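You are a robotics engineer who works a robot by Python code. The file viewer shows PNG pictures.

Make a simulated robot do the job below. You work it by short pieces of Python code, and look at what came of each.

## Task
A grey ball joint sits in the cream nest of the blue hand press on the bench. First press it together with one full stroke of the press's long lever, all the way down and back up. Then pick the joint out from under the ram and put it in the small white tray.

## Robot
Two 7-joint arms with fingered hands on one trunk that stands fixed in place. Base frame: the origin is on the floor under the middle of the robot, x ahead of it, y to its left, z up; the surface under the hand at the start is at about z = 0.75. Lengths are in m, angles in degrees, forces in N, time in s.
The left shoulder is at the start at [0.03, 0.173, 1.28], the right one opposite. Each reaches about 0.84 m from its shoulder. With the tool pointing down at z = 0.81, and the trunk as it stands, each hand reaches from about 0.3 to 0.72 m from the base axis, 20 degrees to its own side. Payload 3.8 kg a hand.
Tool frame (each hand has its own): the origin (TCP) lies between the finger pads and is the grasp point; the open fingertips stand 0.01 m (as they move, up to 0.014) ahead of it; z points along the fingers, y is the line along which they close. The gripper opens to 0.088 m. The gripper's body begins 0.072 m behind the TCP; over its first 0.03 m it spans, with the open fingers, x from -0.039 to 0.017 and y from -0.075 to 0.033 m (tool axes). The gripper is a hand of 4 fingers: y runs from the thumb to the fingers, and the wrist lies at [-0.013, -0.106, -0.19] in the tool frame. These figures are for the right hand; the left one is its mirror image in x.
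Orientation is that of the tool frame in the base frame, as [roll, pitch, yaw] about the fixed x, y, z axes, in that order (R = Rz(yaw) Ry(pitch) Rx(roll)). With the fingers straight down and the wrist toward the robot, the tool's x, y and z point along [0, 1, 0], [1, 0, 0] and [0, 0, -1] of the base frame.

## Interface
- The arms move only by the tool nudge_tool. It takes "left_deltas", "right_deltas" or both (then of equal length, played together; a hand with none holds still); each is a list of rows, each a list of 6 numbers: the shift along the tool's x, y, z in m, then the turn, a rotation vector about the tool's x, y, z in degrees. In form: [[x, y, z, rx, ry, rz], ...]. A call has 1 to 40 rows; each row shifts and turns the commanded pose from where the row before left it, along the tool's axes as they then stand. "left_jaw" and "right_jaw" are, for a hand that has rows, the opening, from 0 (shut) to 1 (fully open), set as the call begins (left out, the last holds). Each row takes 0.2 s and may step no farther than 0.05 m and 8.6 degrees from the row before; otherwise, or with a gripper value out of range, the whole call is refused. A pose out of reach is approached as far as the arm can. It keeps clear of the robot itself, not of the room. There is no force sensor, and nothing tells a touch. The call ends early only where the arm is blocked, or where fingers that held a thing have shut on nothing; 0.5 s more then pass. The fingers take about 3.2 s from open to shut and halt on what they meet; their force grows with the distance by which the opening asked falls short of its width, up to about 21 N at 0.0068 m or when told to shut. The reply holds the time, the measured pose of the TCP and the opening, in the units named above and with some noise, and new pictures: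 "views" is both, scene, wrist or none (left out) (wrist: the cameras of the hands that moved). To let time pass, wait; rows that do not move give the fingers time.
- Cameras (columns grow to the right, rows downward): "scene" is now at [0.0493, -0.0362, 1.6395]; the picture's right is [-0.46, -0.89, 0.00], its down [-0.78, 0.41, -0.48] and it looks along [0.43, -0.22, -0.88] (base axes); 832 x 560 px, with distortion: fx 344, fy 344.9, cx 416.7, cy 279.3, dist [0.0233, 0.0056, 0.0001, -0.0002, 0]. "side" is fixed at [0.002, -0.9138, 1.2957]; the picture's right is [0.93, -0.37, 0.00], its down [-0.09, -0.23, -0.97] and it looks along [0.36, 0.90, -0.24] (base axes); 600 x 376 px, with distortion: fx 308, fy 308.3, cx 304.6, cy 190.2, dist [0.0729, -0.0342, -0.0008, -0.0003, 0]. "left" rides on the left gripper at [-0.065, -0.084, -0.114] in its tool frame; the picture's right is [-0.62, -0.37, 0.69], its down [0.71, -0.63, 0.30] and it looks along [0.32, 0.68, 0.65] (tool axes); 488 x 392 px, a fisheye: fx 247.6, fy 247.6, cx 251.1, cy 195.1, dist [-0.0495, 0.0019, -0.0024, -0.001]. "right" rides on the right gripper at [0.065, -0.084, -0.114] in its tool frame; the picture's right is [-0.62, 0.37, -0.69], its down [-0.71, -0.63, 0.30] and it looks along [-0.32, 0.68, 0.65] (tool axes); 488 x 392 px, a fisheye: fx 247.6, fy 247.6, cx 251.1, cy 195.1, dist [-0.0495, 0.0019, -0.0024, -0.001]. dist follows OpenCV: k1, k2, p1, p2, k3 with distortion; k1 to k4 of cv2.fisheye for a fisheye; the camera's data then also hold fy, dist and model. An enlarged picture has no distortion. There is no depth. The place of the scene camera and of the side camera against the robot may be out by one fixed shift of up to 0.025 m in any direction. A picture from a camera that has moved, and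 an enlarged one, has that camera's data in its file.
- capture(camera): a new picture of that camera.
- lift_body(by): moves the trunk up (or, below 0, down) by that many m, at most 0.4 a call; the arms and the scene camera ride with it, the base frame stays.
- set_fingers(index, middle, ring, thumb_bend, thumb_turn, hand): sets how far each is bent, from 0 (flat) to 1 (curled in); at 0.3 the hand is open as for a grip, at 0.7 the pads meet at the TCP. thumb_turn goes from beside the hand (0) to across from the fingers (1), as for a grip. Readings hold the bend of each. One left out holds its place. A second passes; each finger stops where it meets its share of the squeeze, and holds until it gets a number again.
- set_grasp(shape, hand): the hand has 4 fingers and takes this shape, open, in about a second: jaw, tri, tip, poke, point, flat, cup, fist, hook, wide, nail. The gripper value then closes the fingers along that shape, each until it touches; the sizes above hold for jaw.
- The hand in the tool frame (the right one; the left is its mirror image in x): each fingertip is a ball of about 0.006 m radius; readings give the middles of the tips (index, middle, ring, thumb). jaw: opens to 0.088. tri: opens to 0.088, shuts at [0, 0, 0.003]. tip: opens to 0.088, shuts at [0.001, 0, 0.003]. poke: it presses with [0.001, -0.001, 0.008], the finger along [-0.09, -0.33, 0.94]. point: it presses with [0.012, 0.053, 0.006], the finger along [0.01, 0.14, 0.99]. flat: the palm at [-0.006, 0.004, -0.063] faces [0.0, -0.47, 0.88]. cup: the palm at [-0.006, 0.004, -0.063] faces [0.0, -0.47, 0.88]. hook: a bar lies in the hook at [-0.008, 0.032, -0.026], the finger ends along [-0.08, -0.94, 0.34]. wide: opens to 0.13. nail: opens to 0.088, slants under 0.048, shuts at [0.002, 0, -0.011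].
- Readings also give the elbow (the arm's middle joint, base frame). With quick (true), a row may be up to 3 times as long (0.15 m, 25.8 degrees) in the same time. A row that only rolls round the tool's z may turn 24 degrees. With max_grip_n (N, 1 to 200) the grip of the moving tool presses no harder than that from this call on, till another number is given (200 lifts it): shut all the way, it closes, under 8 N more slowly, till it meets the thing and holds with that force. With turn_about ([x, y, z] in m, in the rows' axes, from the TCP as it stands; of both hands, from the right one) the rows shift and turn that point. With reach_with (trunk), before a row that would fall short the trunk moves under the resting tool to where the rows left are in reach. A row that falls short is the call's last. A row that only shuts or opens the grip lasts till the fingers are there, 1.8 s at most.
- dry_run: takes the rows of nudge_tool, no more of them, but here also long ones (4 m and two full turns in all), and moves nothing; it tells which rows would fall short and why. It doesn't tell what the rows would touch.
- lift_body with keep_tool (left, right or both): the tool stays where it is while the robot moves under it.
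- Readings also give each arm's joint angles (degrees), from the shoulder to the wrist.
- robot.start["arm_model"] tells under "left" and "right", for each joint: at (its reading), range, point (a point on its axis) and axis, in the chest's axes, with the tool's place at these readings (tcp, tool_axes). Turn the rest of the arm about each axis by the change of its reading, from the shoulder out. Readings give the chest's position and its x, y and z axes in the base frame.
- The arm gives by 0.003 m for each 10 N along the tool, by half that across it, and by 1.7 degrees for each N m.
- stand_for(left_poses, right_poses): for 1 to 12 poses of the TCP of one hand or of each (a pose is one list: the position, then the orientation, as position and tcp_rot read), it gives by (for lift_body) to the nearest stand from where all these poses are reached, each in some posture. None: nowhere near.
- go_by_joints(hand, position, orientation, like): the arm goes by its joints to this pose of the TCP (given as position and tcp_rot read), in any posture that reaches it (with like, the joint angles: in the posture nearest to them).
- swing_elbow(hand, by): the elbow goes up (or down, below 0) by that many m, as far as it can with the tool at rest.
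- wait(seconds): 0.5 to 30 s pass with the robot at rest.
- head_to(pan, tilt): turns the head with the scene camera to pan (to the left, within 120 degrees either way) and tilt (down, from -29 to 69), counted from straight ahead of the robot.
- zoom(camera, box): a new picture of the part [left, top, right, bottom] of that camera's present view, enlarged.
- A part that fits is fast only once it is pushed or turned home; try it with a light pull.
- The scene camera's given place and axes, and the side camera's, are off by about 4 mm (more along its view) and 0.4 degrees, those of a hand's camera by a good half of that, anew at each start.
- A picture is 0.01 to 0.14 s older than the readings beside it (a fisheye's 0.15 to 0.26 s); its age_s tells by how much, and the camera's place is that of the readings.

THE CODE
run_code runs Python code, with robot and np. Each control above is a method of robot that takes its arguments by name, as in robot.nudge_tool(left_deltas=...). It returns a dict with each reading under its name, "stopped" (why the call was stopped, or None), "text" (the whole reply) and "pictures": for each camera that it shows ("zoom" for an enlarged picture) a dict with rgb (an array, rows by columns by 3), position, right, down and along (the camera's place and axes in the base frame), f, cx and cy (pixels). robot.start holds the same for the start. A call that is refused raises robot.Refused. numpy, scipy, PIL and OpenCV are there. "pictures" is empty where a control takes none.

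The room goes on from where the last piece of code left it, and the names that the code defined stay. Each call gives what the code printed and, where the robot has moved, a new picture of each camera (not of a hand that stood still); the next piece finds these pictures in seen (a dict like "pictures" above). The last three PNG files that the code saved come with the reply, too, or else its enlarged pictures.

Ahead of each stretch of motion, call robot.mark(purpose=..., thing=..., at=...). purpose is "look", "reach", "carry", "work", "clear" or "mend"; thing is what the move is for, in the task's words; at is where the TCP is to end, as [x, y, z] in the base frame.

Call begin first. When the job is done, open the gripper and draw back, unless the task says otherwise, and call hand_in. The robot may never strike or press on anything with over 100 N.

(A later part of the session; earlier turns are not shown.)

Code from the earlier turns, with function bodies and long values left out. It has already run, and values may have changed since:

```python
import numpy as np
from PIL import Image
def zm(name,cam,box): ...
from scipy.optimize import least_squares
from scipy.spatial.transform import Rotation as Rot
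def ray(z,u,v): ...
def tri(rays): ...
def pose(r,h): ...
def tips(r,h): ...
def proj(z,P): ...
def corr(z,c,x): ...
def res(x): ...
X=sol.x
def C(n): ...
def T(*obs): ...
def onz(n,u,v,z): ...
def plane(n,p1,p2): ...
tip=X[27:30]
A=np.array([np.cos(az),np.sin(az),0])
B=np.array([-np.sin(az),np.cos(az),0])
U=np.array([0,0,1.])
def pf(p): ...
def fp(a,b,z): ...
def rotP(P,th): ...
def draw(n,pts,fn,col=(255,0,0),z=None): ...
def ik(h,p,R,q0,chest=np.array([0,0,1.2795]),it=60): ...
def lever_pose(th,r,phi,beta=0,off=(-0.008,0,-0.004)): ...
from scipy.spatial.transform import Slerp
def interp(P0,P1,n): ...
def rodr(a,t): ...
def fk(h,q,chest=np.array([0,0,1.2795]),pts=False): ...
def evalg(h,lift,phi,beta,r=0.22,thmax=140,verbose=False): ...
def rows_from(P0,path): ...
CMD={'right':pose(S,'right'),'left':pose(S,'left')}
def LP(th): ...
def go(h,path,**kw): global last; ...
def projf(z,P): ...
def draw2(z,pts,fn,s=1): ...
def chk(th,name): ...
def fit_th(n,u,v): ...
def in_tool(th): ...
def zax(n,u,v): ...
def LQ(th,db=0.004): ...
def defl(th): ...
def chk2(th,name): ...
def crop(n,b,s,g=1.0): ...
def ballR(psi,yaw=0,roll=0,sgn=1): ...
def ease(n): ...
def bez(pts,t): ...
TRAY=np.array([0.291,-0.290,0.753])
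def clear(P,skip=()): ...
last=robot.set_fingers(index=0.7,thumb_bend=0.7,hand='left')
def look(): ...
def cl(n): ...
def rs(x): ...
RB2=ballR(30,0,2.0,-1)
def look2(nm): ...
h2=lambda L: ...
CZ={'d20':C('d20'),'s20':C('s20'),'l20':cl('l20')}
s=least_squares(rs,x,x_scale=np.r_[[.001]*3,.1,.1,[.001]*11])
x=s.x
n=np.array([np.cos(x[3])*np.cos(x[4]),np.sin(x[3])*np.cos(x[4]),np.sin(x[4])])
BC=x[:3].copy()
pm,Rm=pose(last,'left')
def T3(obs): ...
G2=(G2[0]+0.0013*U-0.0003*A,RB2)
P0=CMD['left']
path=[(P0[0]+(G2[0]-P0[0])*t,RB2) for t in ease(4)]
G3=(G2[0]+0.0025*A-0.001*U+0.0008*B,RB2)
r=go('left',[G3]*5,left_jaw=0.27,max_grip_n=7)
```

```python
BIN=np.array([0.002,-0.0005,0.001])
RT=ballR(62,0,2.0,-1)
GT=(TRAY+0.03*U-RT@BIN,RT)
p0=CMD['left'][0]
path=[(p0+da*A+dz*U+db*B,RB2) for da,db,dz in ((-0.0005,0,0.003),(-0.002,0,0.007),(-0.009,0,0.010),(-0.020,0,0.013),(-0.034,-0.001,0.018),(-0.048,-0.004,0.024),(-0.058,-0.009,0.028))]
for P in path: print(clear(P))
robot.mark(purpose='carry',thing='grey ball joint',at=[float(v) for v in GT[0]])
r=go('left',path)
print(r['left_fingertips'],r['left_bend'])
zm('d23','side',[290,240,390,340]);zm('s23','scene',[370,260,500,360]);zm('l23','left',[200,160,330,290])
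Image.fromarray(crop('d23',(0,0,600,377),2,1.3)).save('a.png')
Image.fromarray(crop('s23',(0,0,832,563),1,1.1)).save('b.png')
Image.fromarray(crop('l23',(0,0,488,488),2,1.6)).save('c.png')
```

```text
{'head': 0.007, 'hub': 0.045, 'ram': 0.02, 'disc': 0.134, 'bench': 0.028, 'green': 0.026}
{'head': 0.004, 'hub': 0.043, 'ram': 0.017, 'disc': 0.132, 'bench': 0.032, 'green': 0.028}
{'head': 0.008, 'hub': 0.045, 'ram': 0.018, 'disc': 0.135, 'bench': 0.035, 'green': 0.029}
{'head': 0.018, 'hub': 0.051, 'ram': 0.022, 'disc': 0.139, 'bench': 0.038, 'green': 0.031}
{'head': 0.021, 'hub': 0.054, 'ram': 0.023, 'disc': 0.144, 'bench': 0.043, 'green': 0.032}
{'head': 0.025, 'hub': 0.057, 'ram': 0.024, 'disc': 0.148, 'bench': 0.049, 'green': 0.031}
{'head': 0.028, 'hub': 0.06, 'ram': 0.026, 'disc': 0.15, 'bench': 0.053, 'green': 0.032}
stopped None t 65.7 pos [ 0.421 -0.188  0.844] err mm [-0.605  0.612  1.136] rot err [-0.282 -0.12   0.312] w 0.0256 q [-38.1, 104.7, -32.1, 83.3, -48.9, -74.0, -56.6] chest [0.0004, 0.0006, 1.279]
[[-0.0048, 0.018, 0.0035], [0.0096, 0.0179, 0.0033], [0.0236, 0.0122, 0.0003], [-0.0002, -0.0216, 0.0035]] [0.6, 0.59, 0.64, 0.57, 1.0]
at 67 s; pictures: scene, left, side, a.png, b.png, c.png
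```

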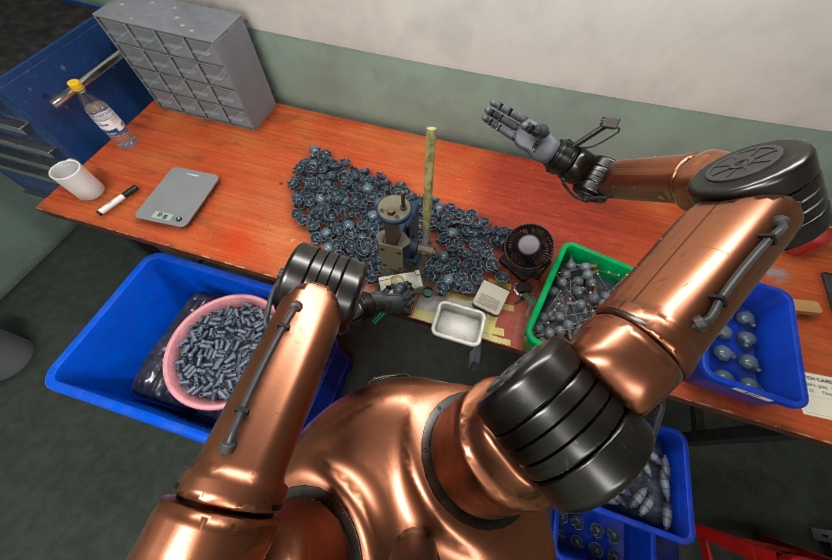

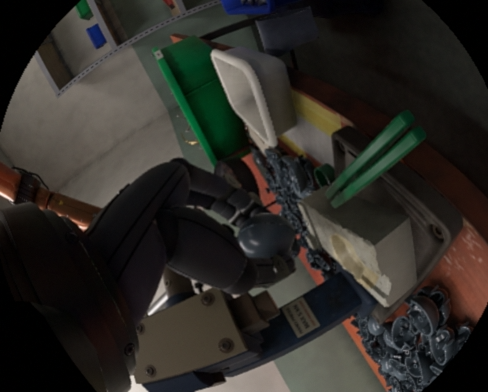

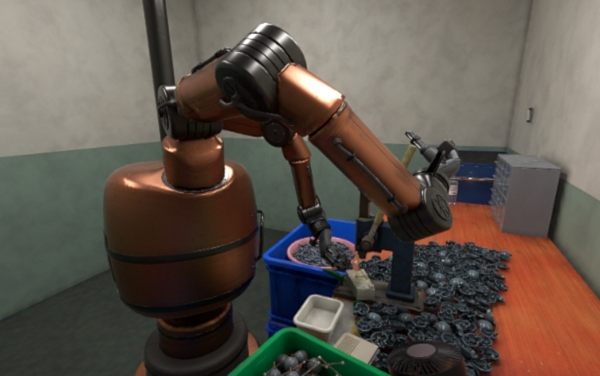

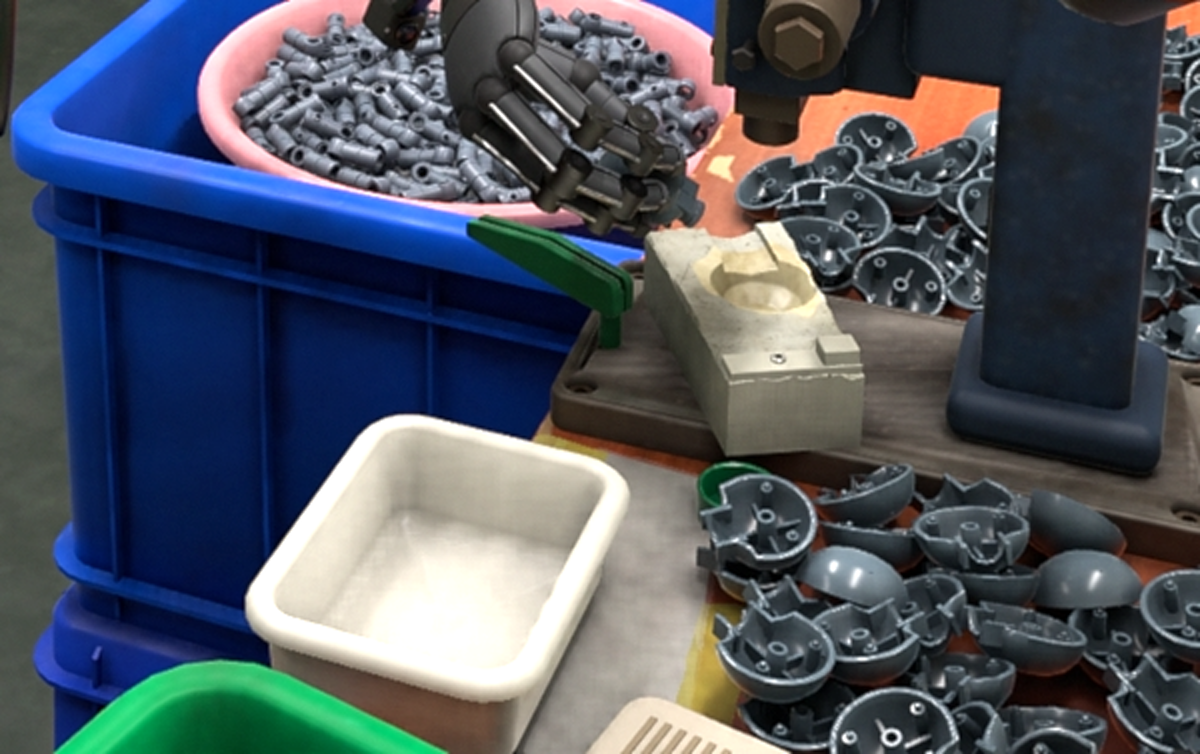

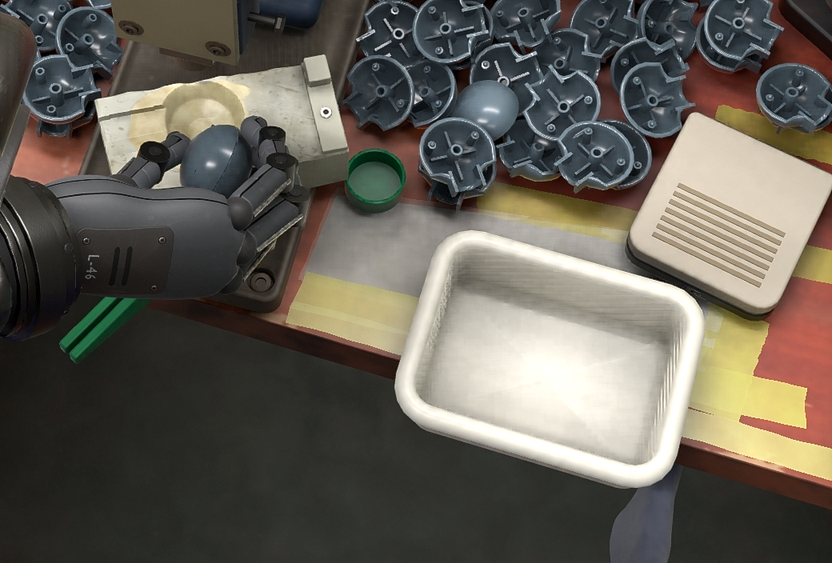

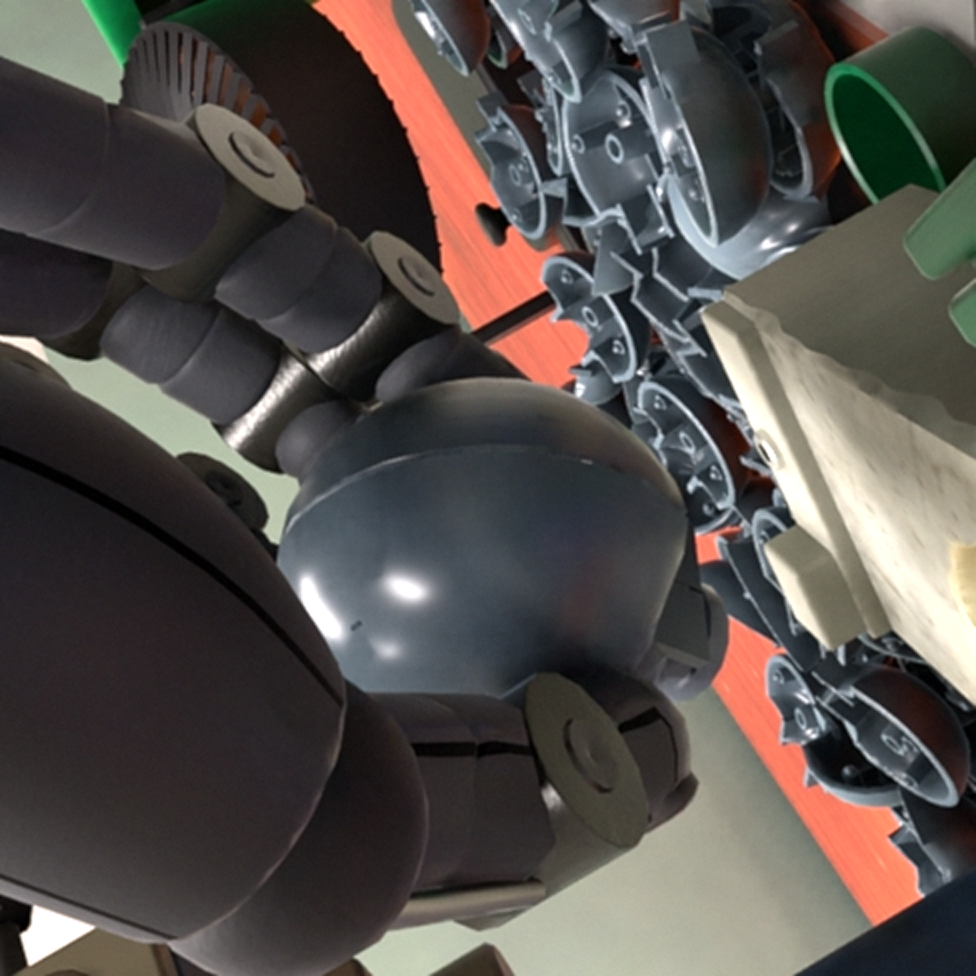

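```python
p,e=T(('s23',551,373),('d23',432/2,592/2));print('floor',pf(p),e)
p,e=T(('s23',287,323),('r4',9,441));print('tape',pf(p),e)
p,e=T(('s23',306,274),('r4',95,440));print('tape2',pf(p),e)
print('edge',pf(onz('s23',287,324,0.75)),pf(onz('s23',780,465,0.75)))
p,e=T(('s2',492,412),('r4',96,354));print('tape3',pf(p),e)
p,e=T(('s2',467,473),('r4',19,350));print('tape4',pf(p),e)
for uv in ((440,320),(570,275),(672,385),(535,440)): print('inner rim',pf(onz('s23',*uv,0.787)))
RT=ballR(58,0,0,-1)
GT=(fp(-0.063,-0.184,0.7795)-RT@BIN,RT)
P0=CMD['left'];sl3=Slerp([0,1],Rot.from_matrix([RB2,RT]))
ctrl=[P0[0],fp(-0.072,-0.07,0.865),GT[0]+0.095*U-0.004*A,GT[0]+0.03*U-0.003*A]
pathT=[(bez(ctrl,t),sl3(min(1,t*1.1)).as_matrix()) for t in ease(11)]+[(GT[0]+dz*U-0.1*dz*A,RT) for dz in (0.02,0.011,0.004,0.0)]
for P in pathT: print(pf(P[0]),clear(P,skip=('bench',)))
print(robot.dry_run(left_deltas=rows_from(CMD['left'],pathT))['text'])
```

```text
floor [-0.07  -0.19   0.771] [0. 0.]
tape [-0.069 -0.081  0.72 ] [0.023 0.023]
tape2 [-0.037 -0.08   0.71 ] [0.022 0.022]
edge [-0.072 -0.062  0.75 ] [-0.077 -0.302  0.75 ]
tape3 [-0.045 -0.064  0.752] [0.001 0.001]
tape4 [-0.073 -0.063  0.754] [0. 0.]
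inner rim [-0.065 -0.134  0.787]
inner rim [-0.027 -0.187  0.787]
inner rim [-0.067 -0.243  0.787]
inner rim [-0.11  -0.189  0.787]
[-0.047 -0.032  0.846] {'head': 0.031, 'hub': 0.06, 'ram': 0.028, 'disc': 0.146, 'green': 0.035}
[-0.053 -0.045  0.851] {'head': 0.04, 'hub': 0.061, 'ram': 0.032, 'disc': 0.141, 'green': 0.039}
[-0.058 -0.063  0.855] {'head': 0.044, 'hub': 0.061, 'ram': 0.038, 'disc': 0.135, 'green': 0.043}
[-0.062 -0.086  0.858] {'head': 0.045, 'hub': 0.067, 'ram': 0.053, 'disc': 0.13, 'green': 0.051}
[-0.066 -0.109  0.859] {'head': 0.054, 'hub': 0.08, 'ram': 0.072, 'disc': 0.124, 'green': 0.065}
[-0.068 -0.133  0.857] {'head': 0.068, 'hub': 0.088, 'ram': 0.093, 'disc': 0.117, 'green': 0.081}
[-0.069 -0.153  0.852] {'head': 0.083, 'hub': 0.093, 'ram': 0.11, 'disc': 0.109, 'green': 0.096}
[-0.069 -0.169  0.843] {'head': 0.095, 'hub': 0.098, 'ram': 0.116, 'disc': 0.105, 'green': 0.105}
[-0.069 -0.179  0.832] {'head': 0.095, 'hub': 0.095, 'ram': 0.112, 'disc': 0.102, 'green': 0.105}
[-0.068 -0.183  0.82 ] {'head': 0.093, 'hub': 0.094, 'ram': 0.11, 'disc': 0.104, 'green': 0.101}
[-0.068 -0.184  0.809] {'head': 0.093, 'hub': 0.094, 'ram': 0.11, 'disc': 0.11, 'green': 0.095}
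[-0.067 -0.184  0.799] {'head': 0.092, 'hub': 0.094, 'ram': 0.109, 'disc': 0.115, 'green': 0.089}
[-0.066 -0.185  0.79 ] {'head': 0.091, 'hub': 0.095, 'ram': 0.109, 'disc': 0.12, 'green': 0.084}
[-0.066 -0.184  0.783] {'head': 0.09, 'hub': 0.096, 'ram': 0.108, 'disc': 0.124, 'green': 0.081}
[-0.065 -0.184  0.779] {'head': 0.09, 'hub': 0.097, 'ram': 0.108, 'disc': 0.126, 'green': 0.079}
every row is in reach
left fingertips at the last pose, as now bent (base frame): [[0.28, -0.299, 0.774], [0.288, -0.308, 0.781], [0.299, -0.31, 0.791], [0.308, -0.274, 0.777]]
at 69 s; pictures: scene, side
```

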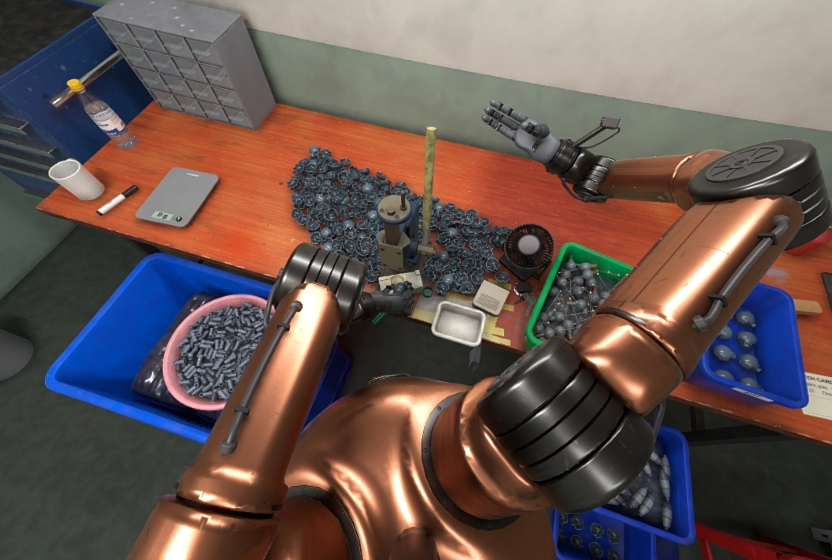

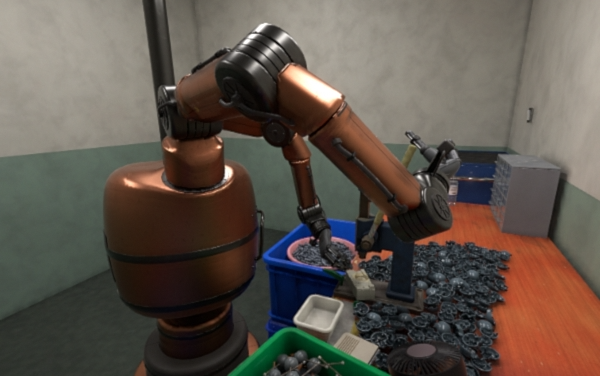

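```python
zm('d24','side',[290,290,350,342]);zm('s24','scene',[428,296,492,352])
def tray_pts(z,ha,hb): return [fp(-0.0685+i*ha,-0.1885+j*hb,z) for i in(-1,0,1) for j in(-1,0,1)]
for nme,fn in(('d24','a.png'),('s24','b.png')):
    z=dict(C(nme));z['rgb']=np.clip((z['rgb'].astype(float)-90)*1.8,0,255).astype(np.uint8)
    draw2(z,tray_pts(0.755,0.033,0.047),fn,2 if nme[0]=='d' else 1)
```

```text
at 71 s; pictures: a.png, b.png
```

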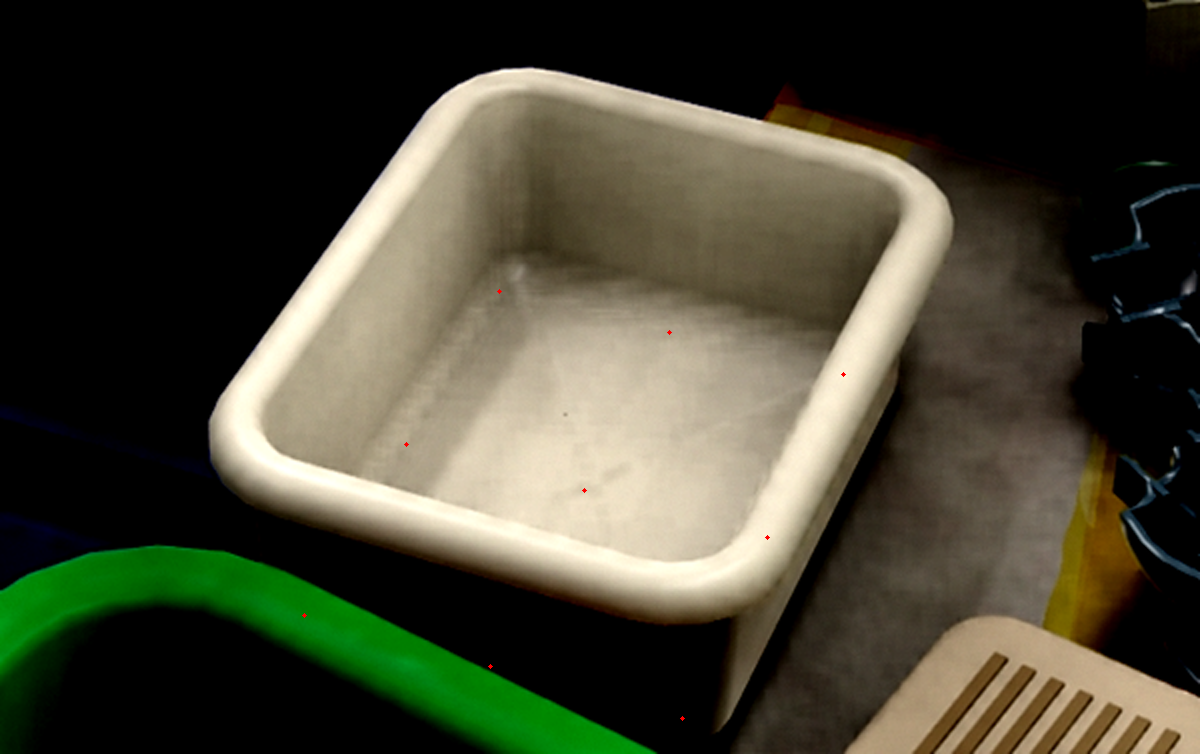

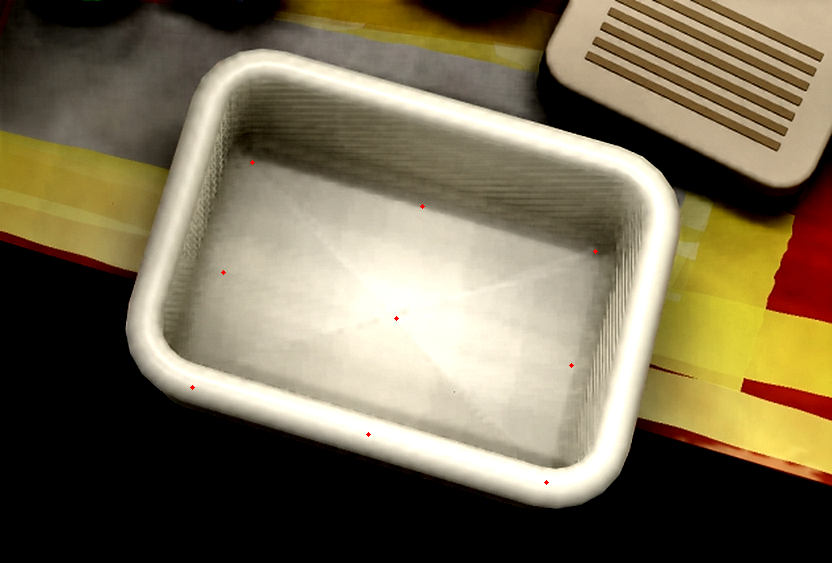

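```python
RT=ballR(50,0,0,-1)
GT=(fp(-0.060,-0.186,0.7795)-RT@BIN,RT)
P0=CMD['left'];sl3=Slerp([0,1],Rot.from_matrix([RB2,RT]))
ctrl=[P0[0],fp(-0.068,-0.07,0.865),GT[0]+0.095*U-0.004*A,GT[0]+0.03*U-0.003*A]
pathT=[(bez(ctrl,t),sl3(min(1,t*1.3)).as_matrix()) for t in ease(11)]+[(GT[0]+dz*U-0.1*dz*A,RT) for dz in (0.02,0.011,0.004,0.0)]
print([min(clear(P,skip=('bench',)).values()) for P in pathT])
d=robot.dry_run(left_deltas=rows_from(CMD['left'],pathT))['text'];print(d)
if d.startswith('every'):
    robot.mark(purpose='carry',thing='grey ball joint',at=[float(v) for v in GT[0]])
    r=go('left',pathT)
    print(r['left_fingertips'],r['left_bend'])
def look3():
    zm('d25','side',[280,275,360,345]);zm('s25','scene',[420,290,500,356]);zm('l25','left',[180,130,380,330])
    Image.fromarray(crop('d25',(0,0,600,377),2,1.1)).save('a.png')
    Image.fromarray(crop('s25',(0,0,832,563),1,1.0)).save('b.png')
    Image.fromarray(crop('l25',(0,0,488,488),2,1.3)).save('c.png')
look3()
```

```text
[0.028, 0.03, 0.037, 0.043, 0.053, 0.067, 0.083, 0.098, 0.098, 0.094, 0.09, 0.085, 0.081, 0.079, 0.078]
every row is in reach
left fingertips at the last pose, as now bent (base frame): [[0.281, -0.303, 0.773], [0.288, -0.311, 0.782], [0.299, -0.313, 0.794], [0.309, -0.278, 0.777]]
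stopped None t 76.8 pos [ 0.293 -0.292  0.777] err mm [-2.146  1.289 -1.58 ] rot err [-0.221 -0.2    0.384] w 0.0232 q [-53.5, 111.1, -18.9, 76.2, -45.1, -49.8, -39.9] chest [0.0004, 0.0005, 1.2792]
[[-0.0053, 0.0167, 0.0036], [0.0093, 0.0178, 0.0031], [0.0236, 0.0122, 0.0003], [-0.0002, -0.0216, 0.0035]] [0.6, 0.6, 0.65, 0.58, 1.0]
at 78 s; pictures: scene, left, side, a.png, b.png, c.png
```

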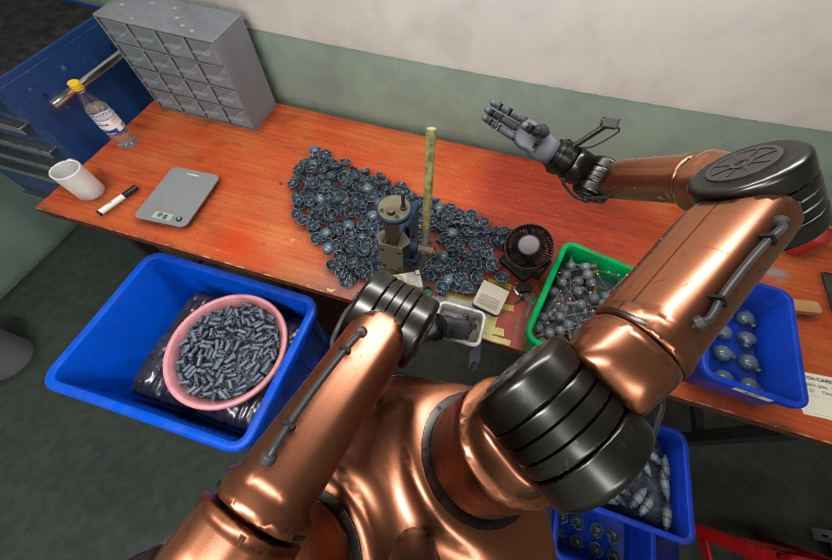

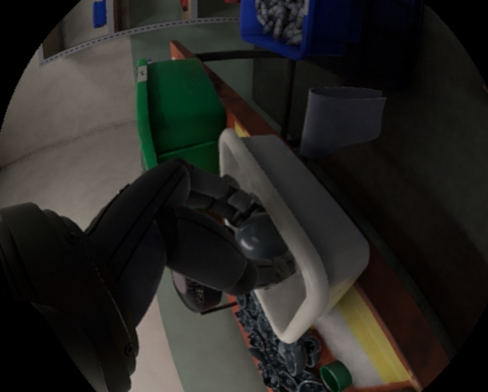

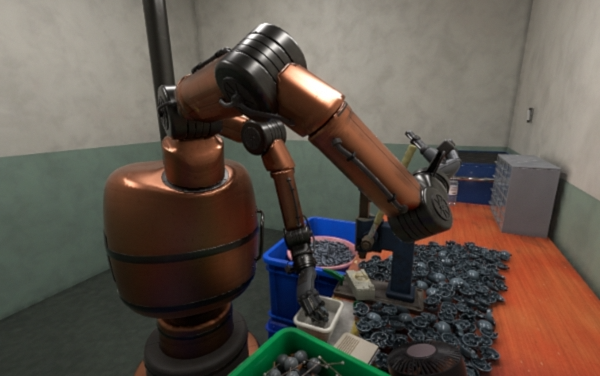

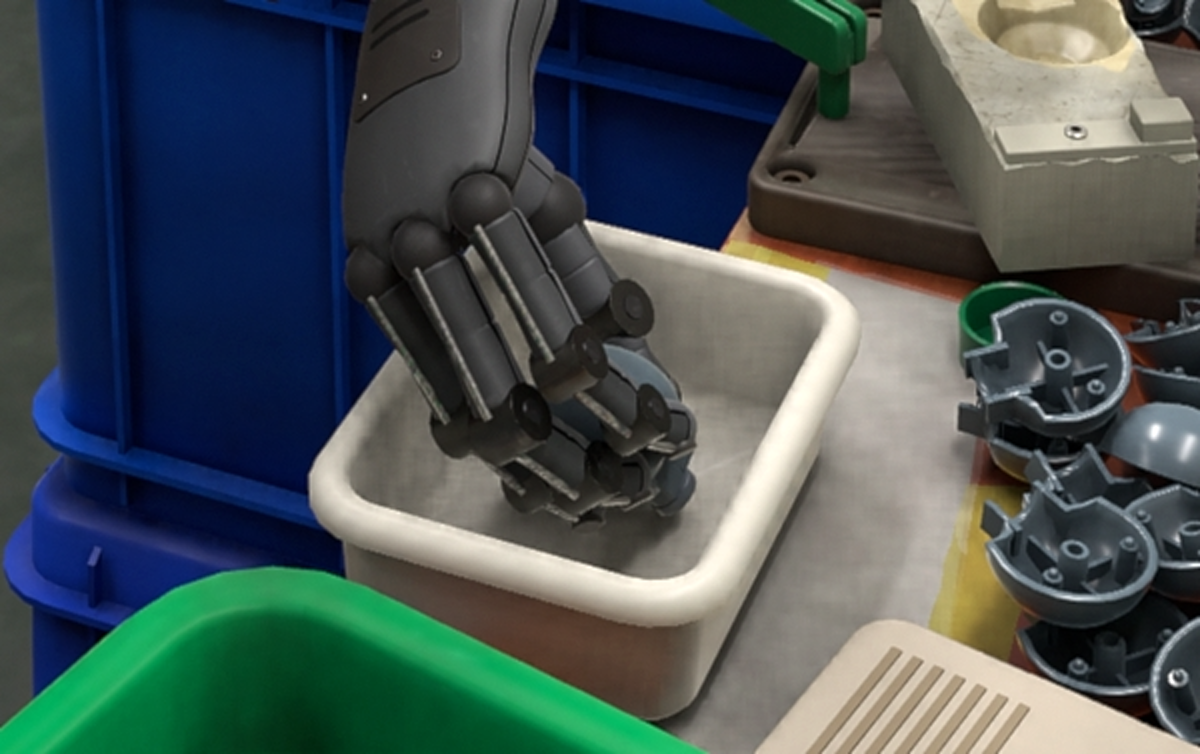

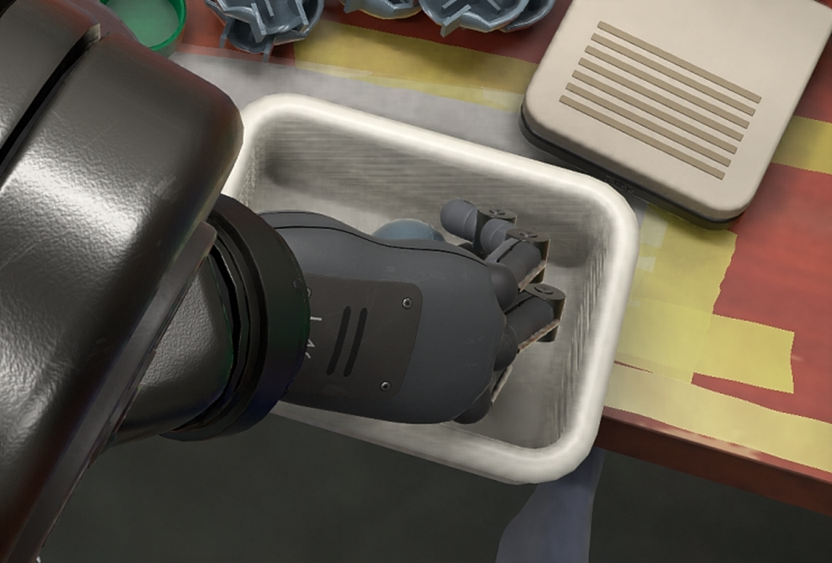

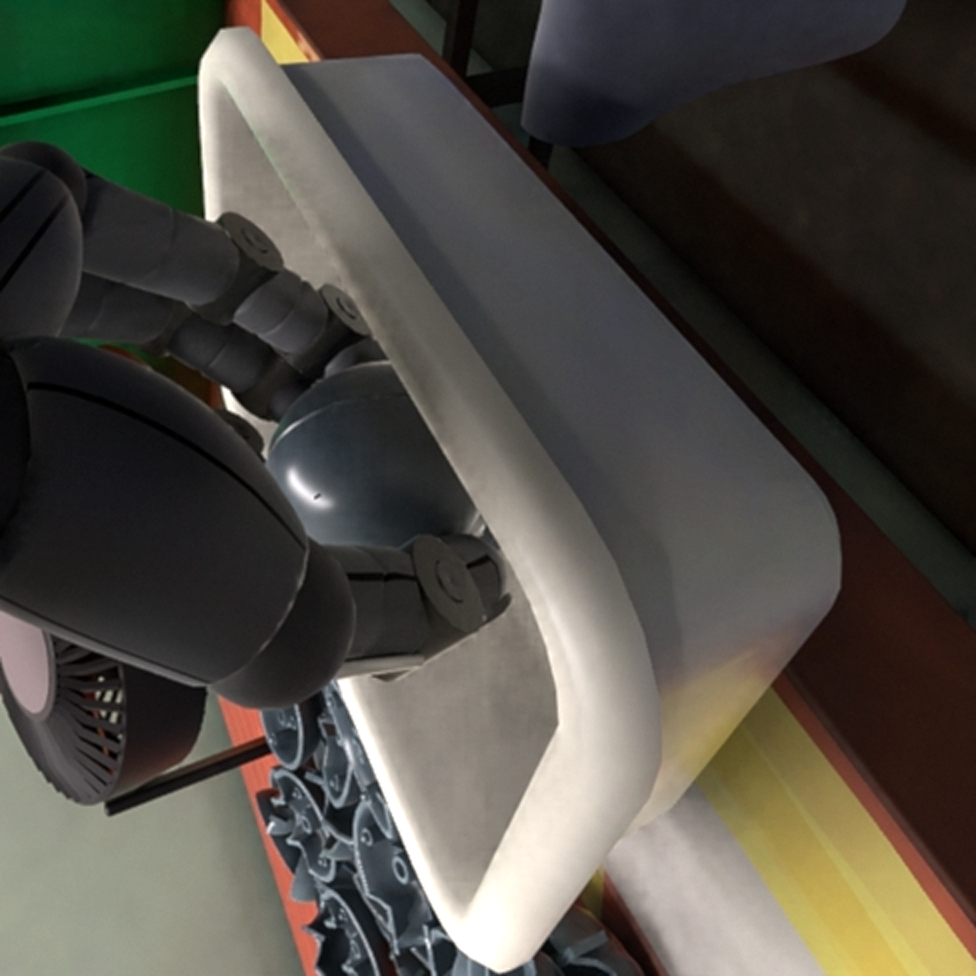

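```python
endL=GT[0]+0.13*U-0.02*A+0.03*B
robot.mark(purpose='clear',thing='grey ball joint',at=[float(v) for v in endL])
r=go('left',[CMD['left']],left_jaw=0.54)
print(r['left_fingertips'],r['left_bend'])
look3()
```

```text
stopped None t 79.3 pos [ 0.293 -0.292  0.777] err mm [-2.246  1.389 -1.48 ] rot err [-0.221 -0.2    0.384] w 0.0461 q [-53.5, 111.1, -18.9, 76.3, -45.0, -49.8, -39.9] chest [0.0004, 0.0005, 1.2792]
[[-0.0052, 0.0303, 0.0037], [0.0093, 0.03, 0.0039], [0.0231, 0.029, 0.0002], [0.0, -0.0306, 0.0019]] [0.48, 0.48, 0.49, 0.5, 1.0]
at 80 s; pictures: scene, left, side, a.png, b.png, c.png
```

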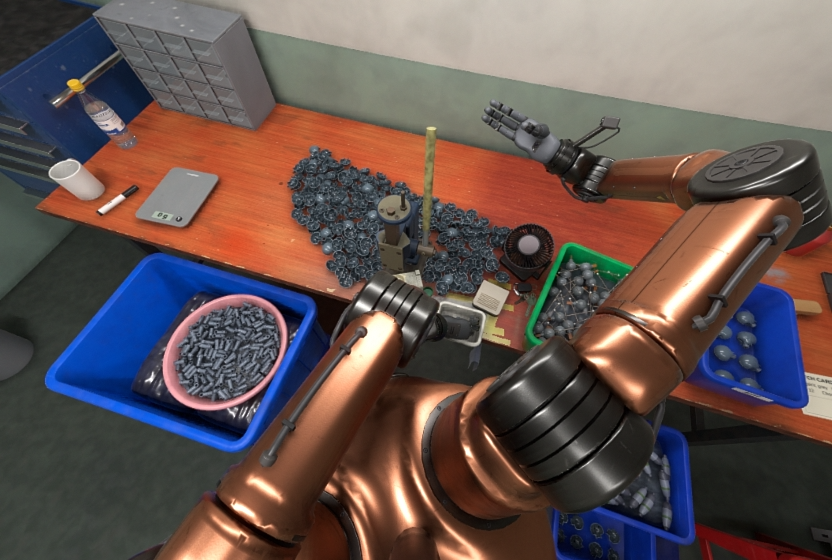

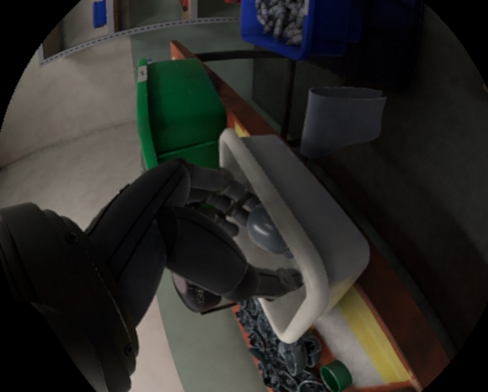

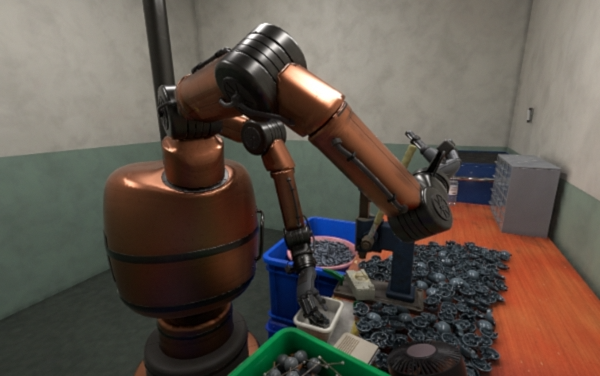

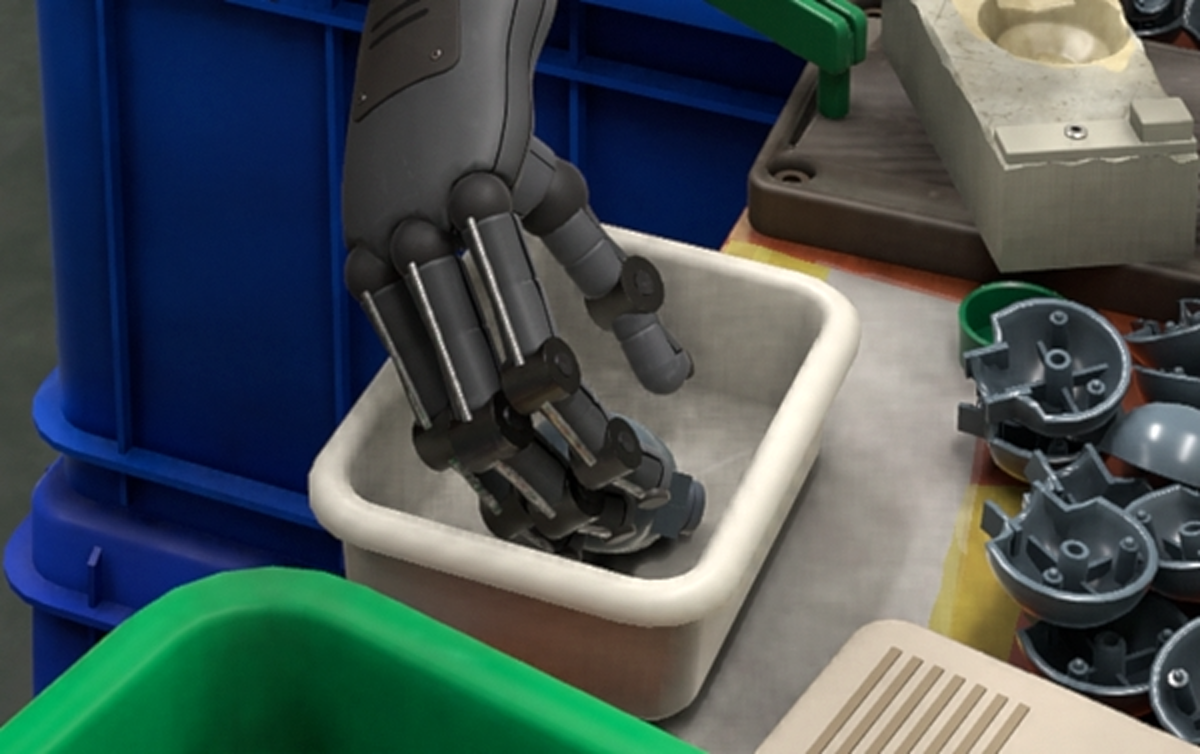

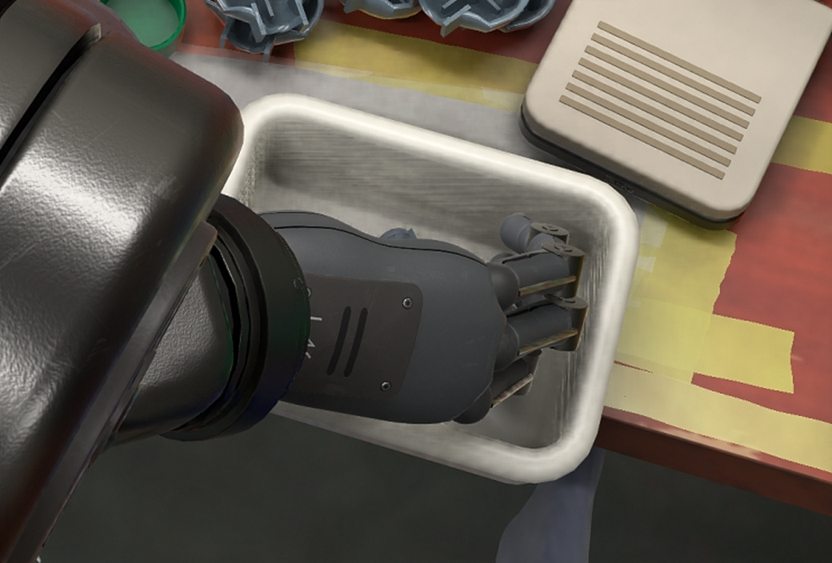

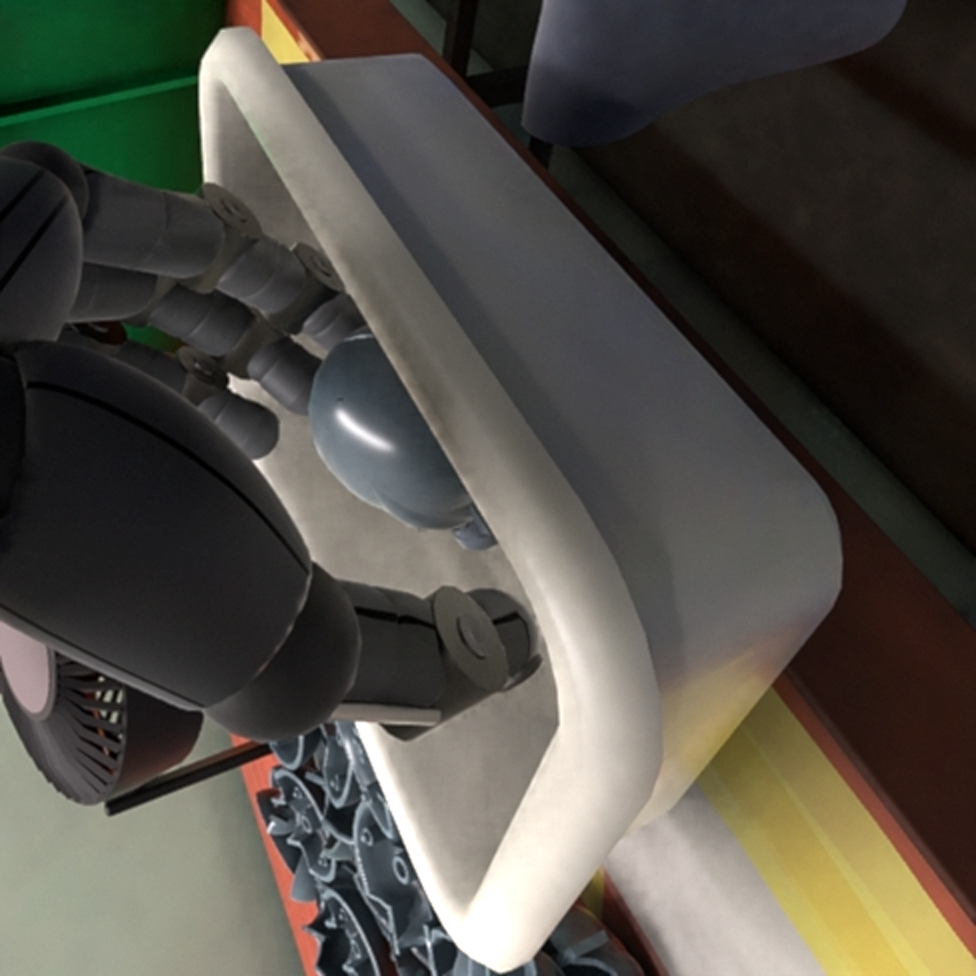

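```python
p0=CMD['left'][0]
pa=[(p0+dz*U,RT) for dz in (0.005,0.015,0.03,0.05)]
pb_=[(p0+dz*U+db*B,RT) for dz,db in ((0.075,0),(0.105,0.003),(0.135,0.007),(0.16,0.01),(0.17,0.012))]
print([min(clear(P,skip=('bench',)).values()) for P in pa+pb_])
d=robot.dry_run(left_deltas=rows_from(CMD['left'],pa+pb_))['text'];print(d)
robot.mark(purpose='clear',thing='grey ball joint',at=[float(v) for v in pb_[-1][0]])
r=go('left',pa)
if d.startswith('every'): r=go('left',pb_,left_jaw=1.0)
zm('d26','side',[280,230,410,345]);zm('s26','scene',[370,115,500,356]);zm('s27','scene',[420,290,500,356])
pts=[tip,X[30:33],X[33:36]]
draw2(C('d26'),[fp(0,0,0.863)],'a.png',2);draw2(C('s26'),pts,'b.png');draw2(C('s27'),[],'c.png')
```

```text
[0.079, 0.082, 0.088, 0.099, 0.097, 0.084, 0.074, 0.071, 0.07]
every row is in reach
left fingertips at the last pose, as now bent (base frame): [[0.281, -0.304, 0.943], [0.289, -0.312, 0.952], [0.295, -0.317, 0.964], [0.325, -0.262, 0.947]]
stopped None t 83.7 pos [ 0.295 -0.291  0.832] err mm [-0.346  2.689  2.52 ] rot err [-0.185 -0.199  0.461] w 0.0464 q [-56.6, 102.4, -19.2, 86.6, -45.0, -51.5, -39.8] chest [0.0004, -0.0002, 1.282]
stopped None t 85.2 pos [ 0.304 -0.282  0.949] err mm [0.724 3.156 0.02 ] rot err [-0.221 -0.2    0.384] w 0.0798 q [-60.2, 82.2, -20.9, 103.8, -51.2, -50.6, -35.7] chest [0.0004, 0.0007, 1.2791]
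at 86 s; pictures: scene, left, side, a.png, b.png, c.png
```

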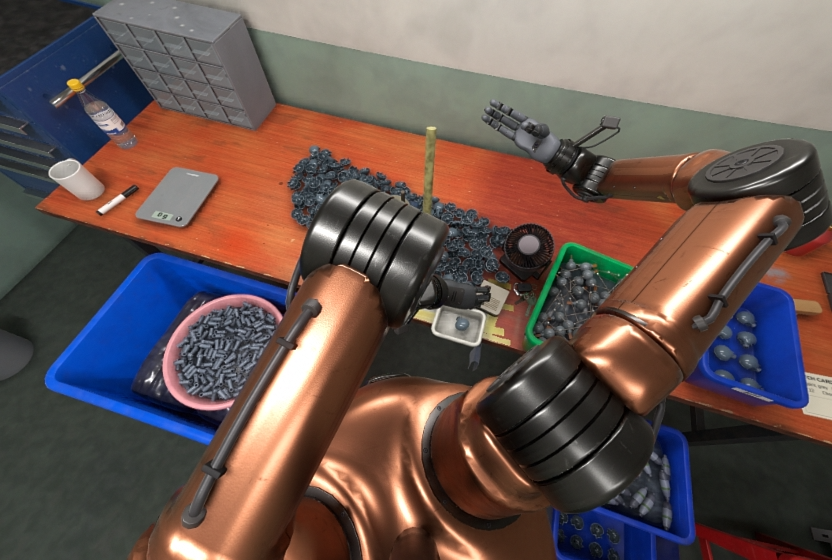

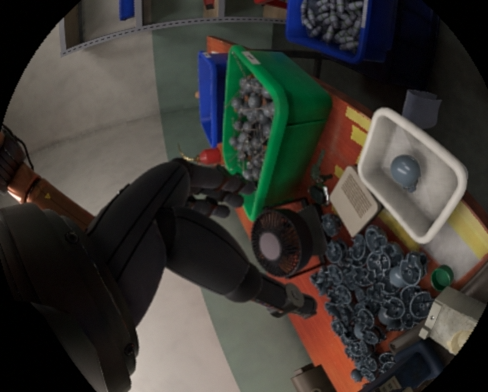

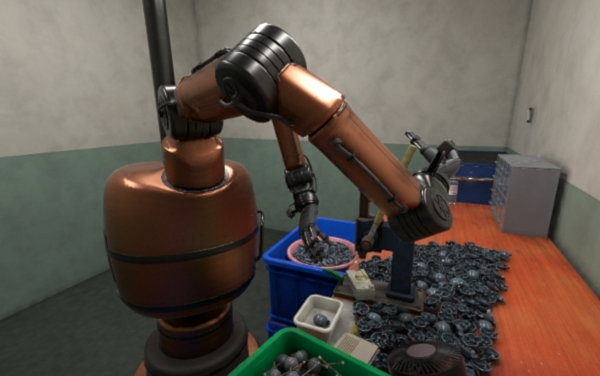

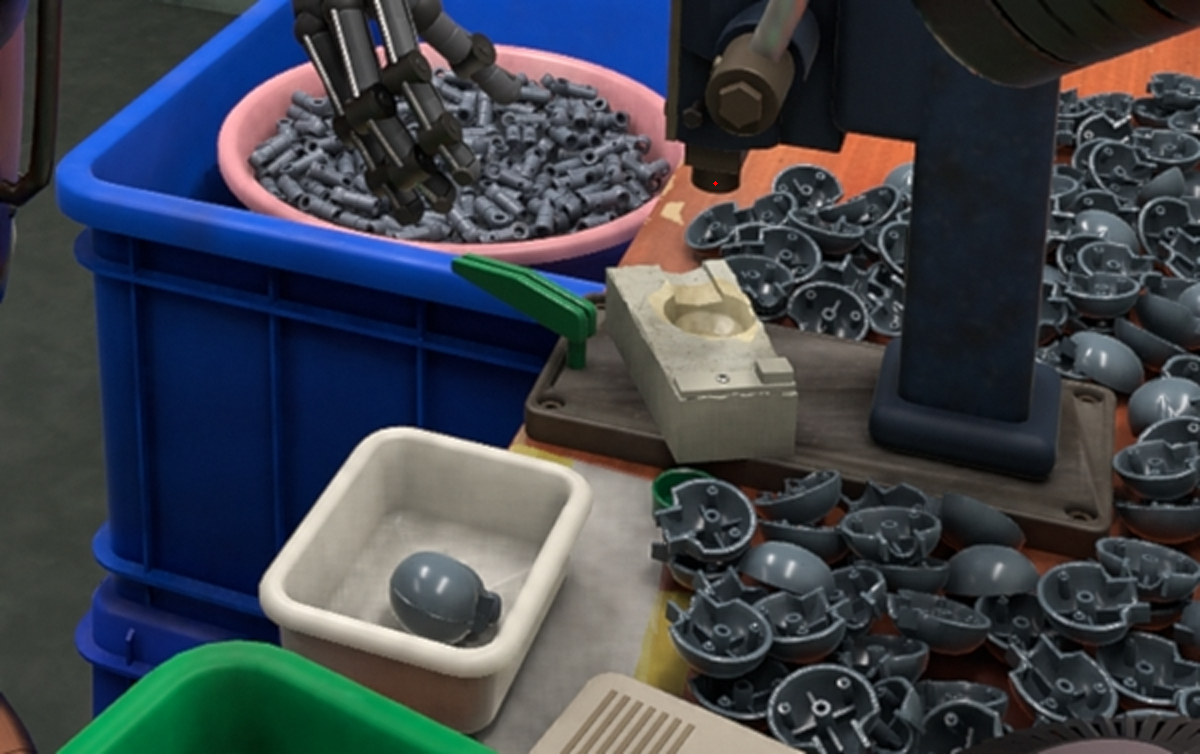

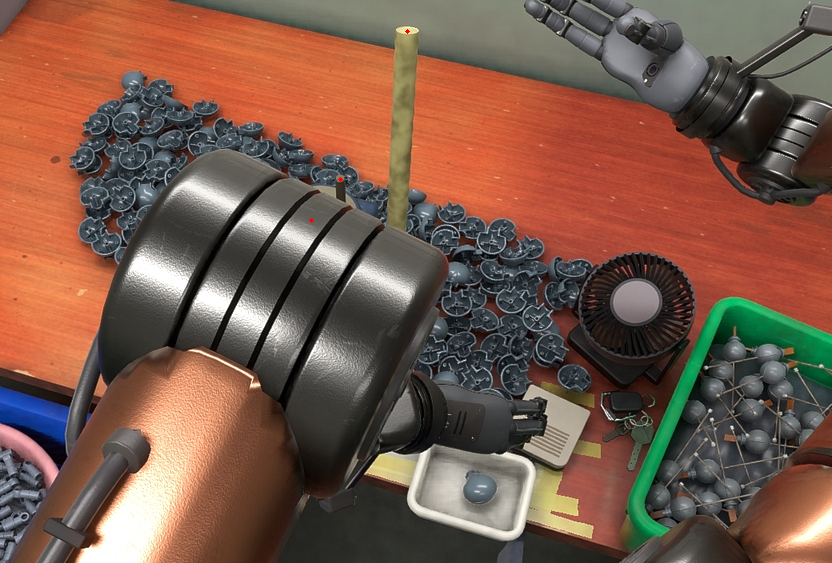

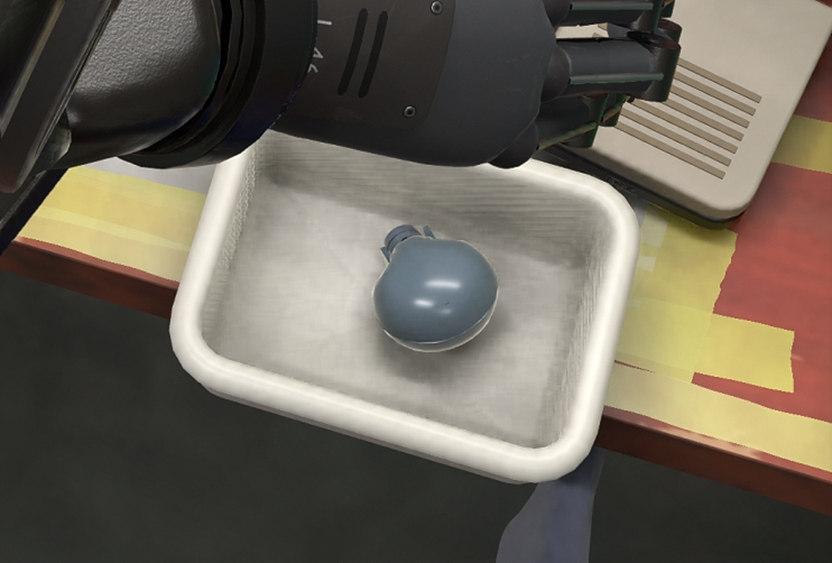

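Request:
hand_in()

```text
Handed in.
```

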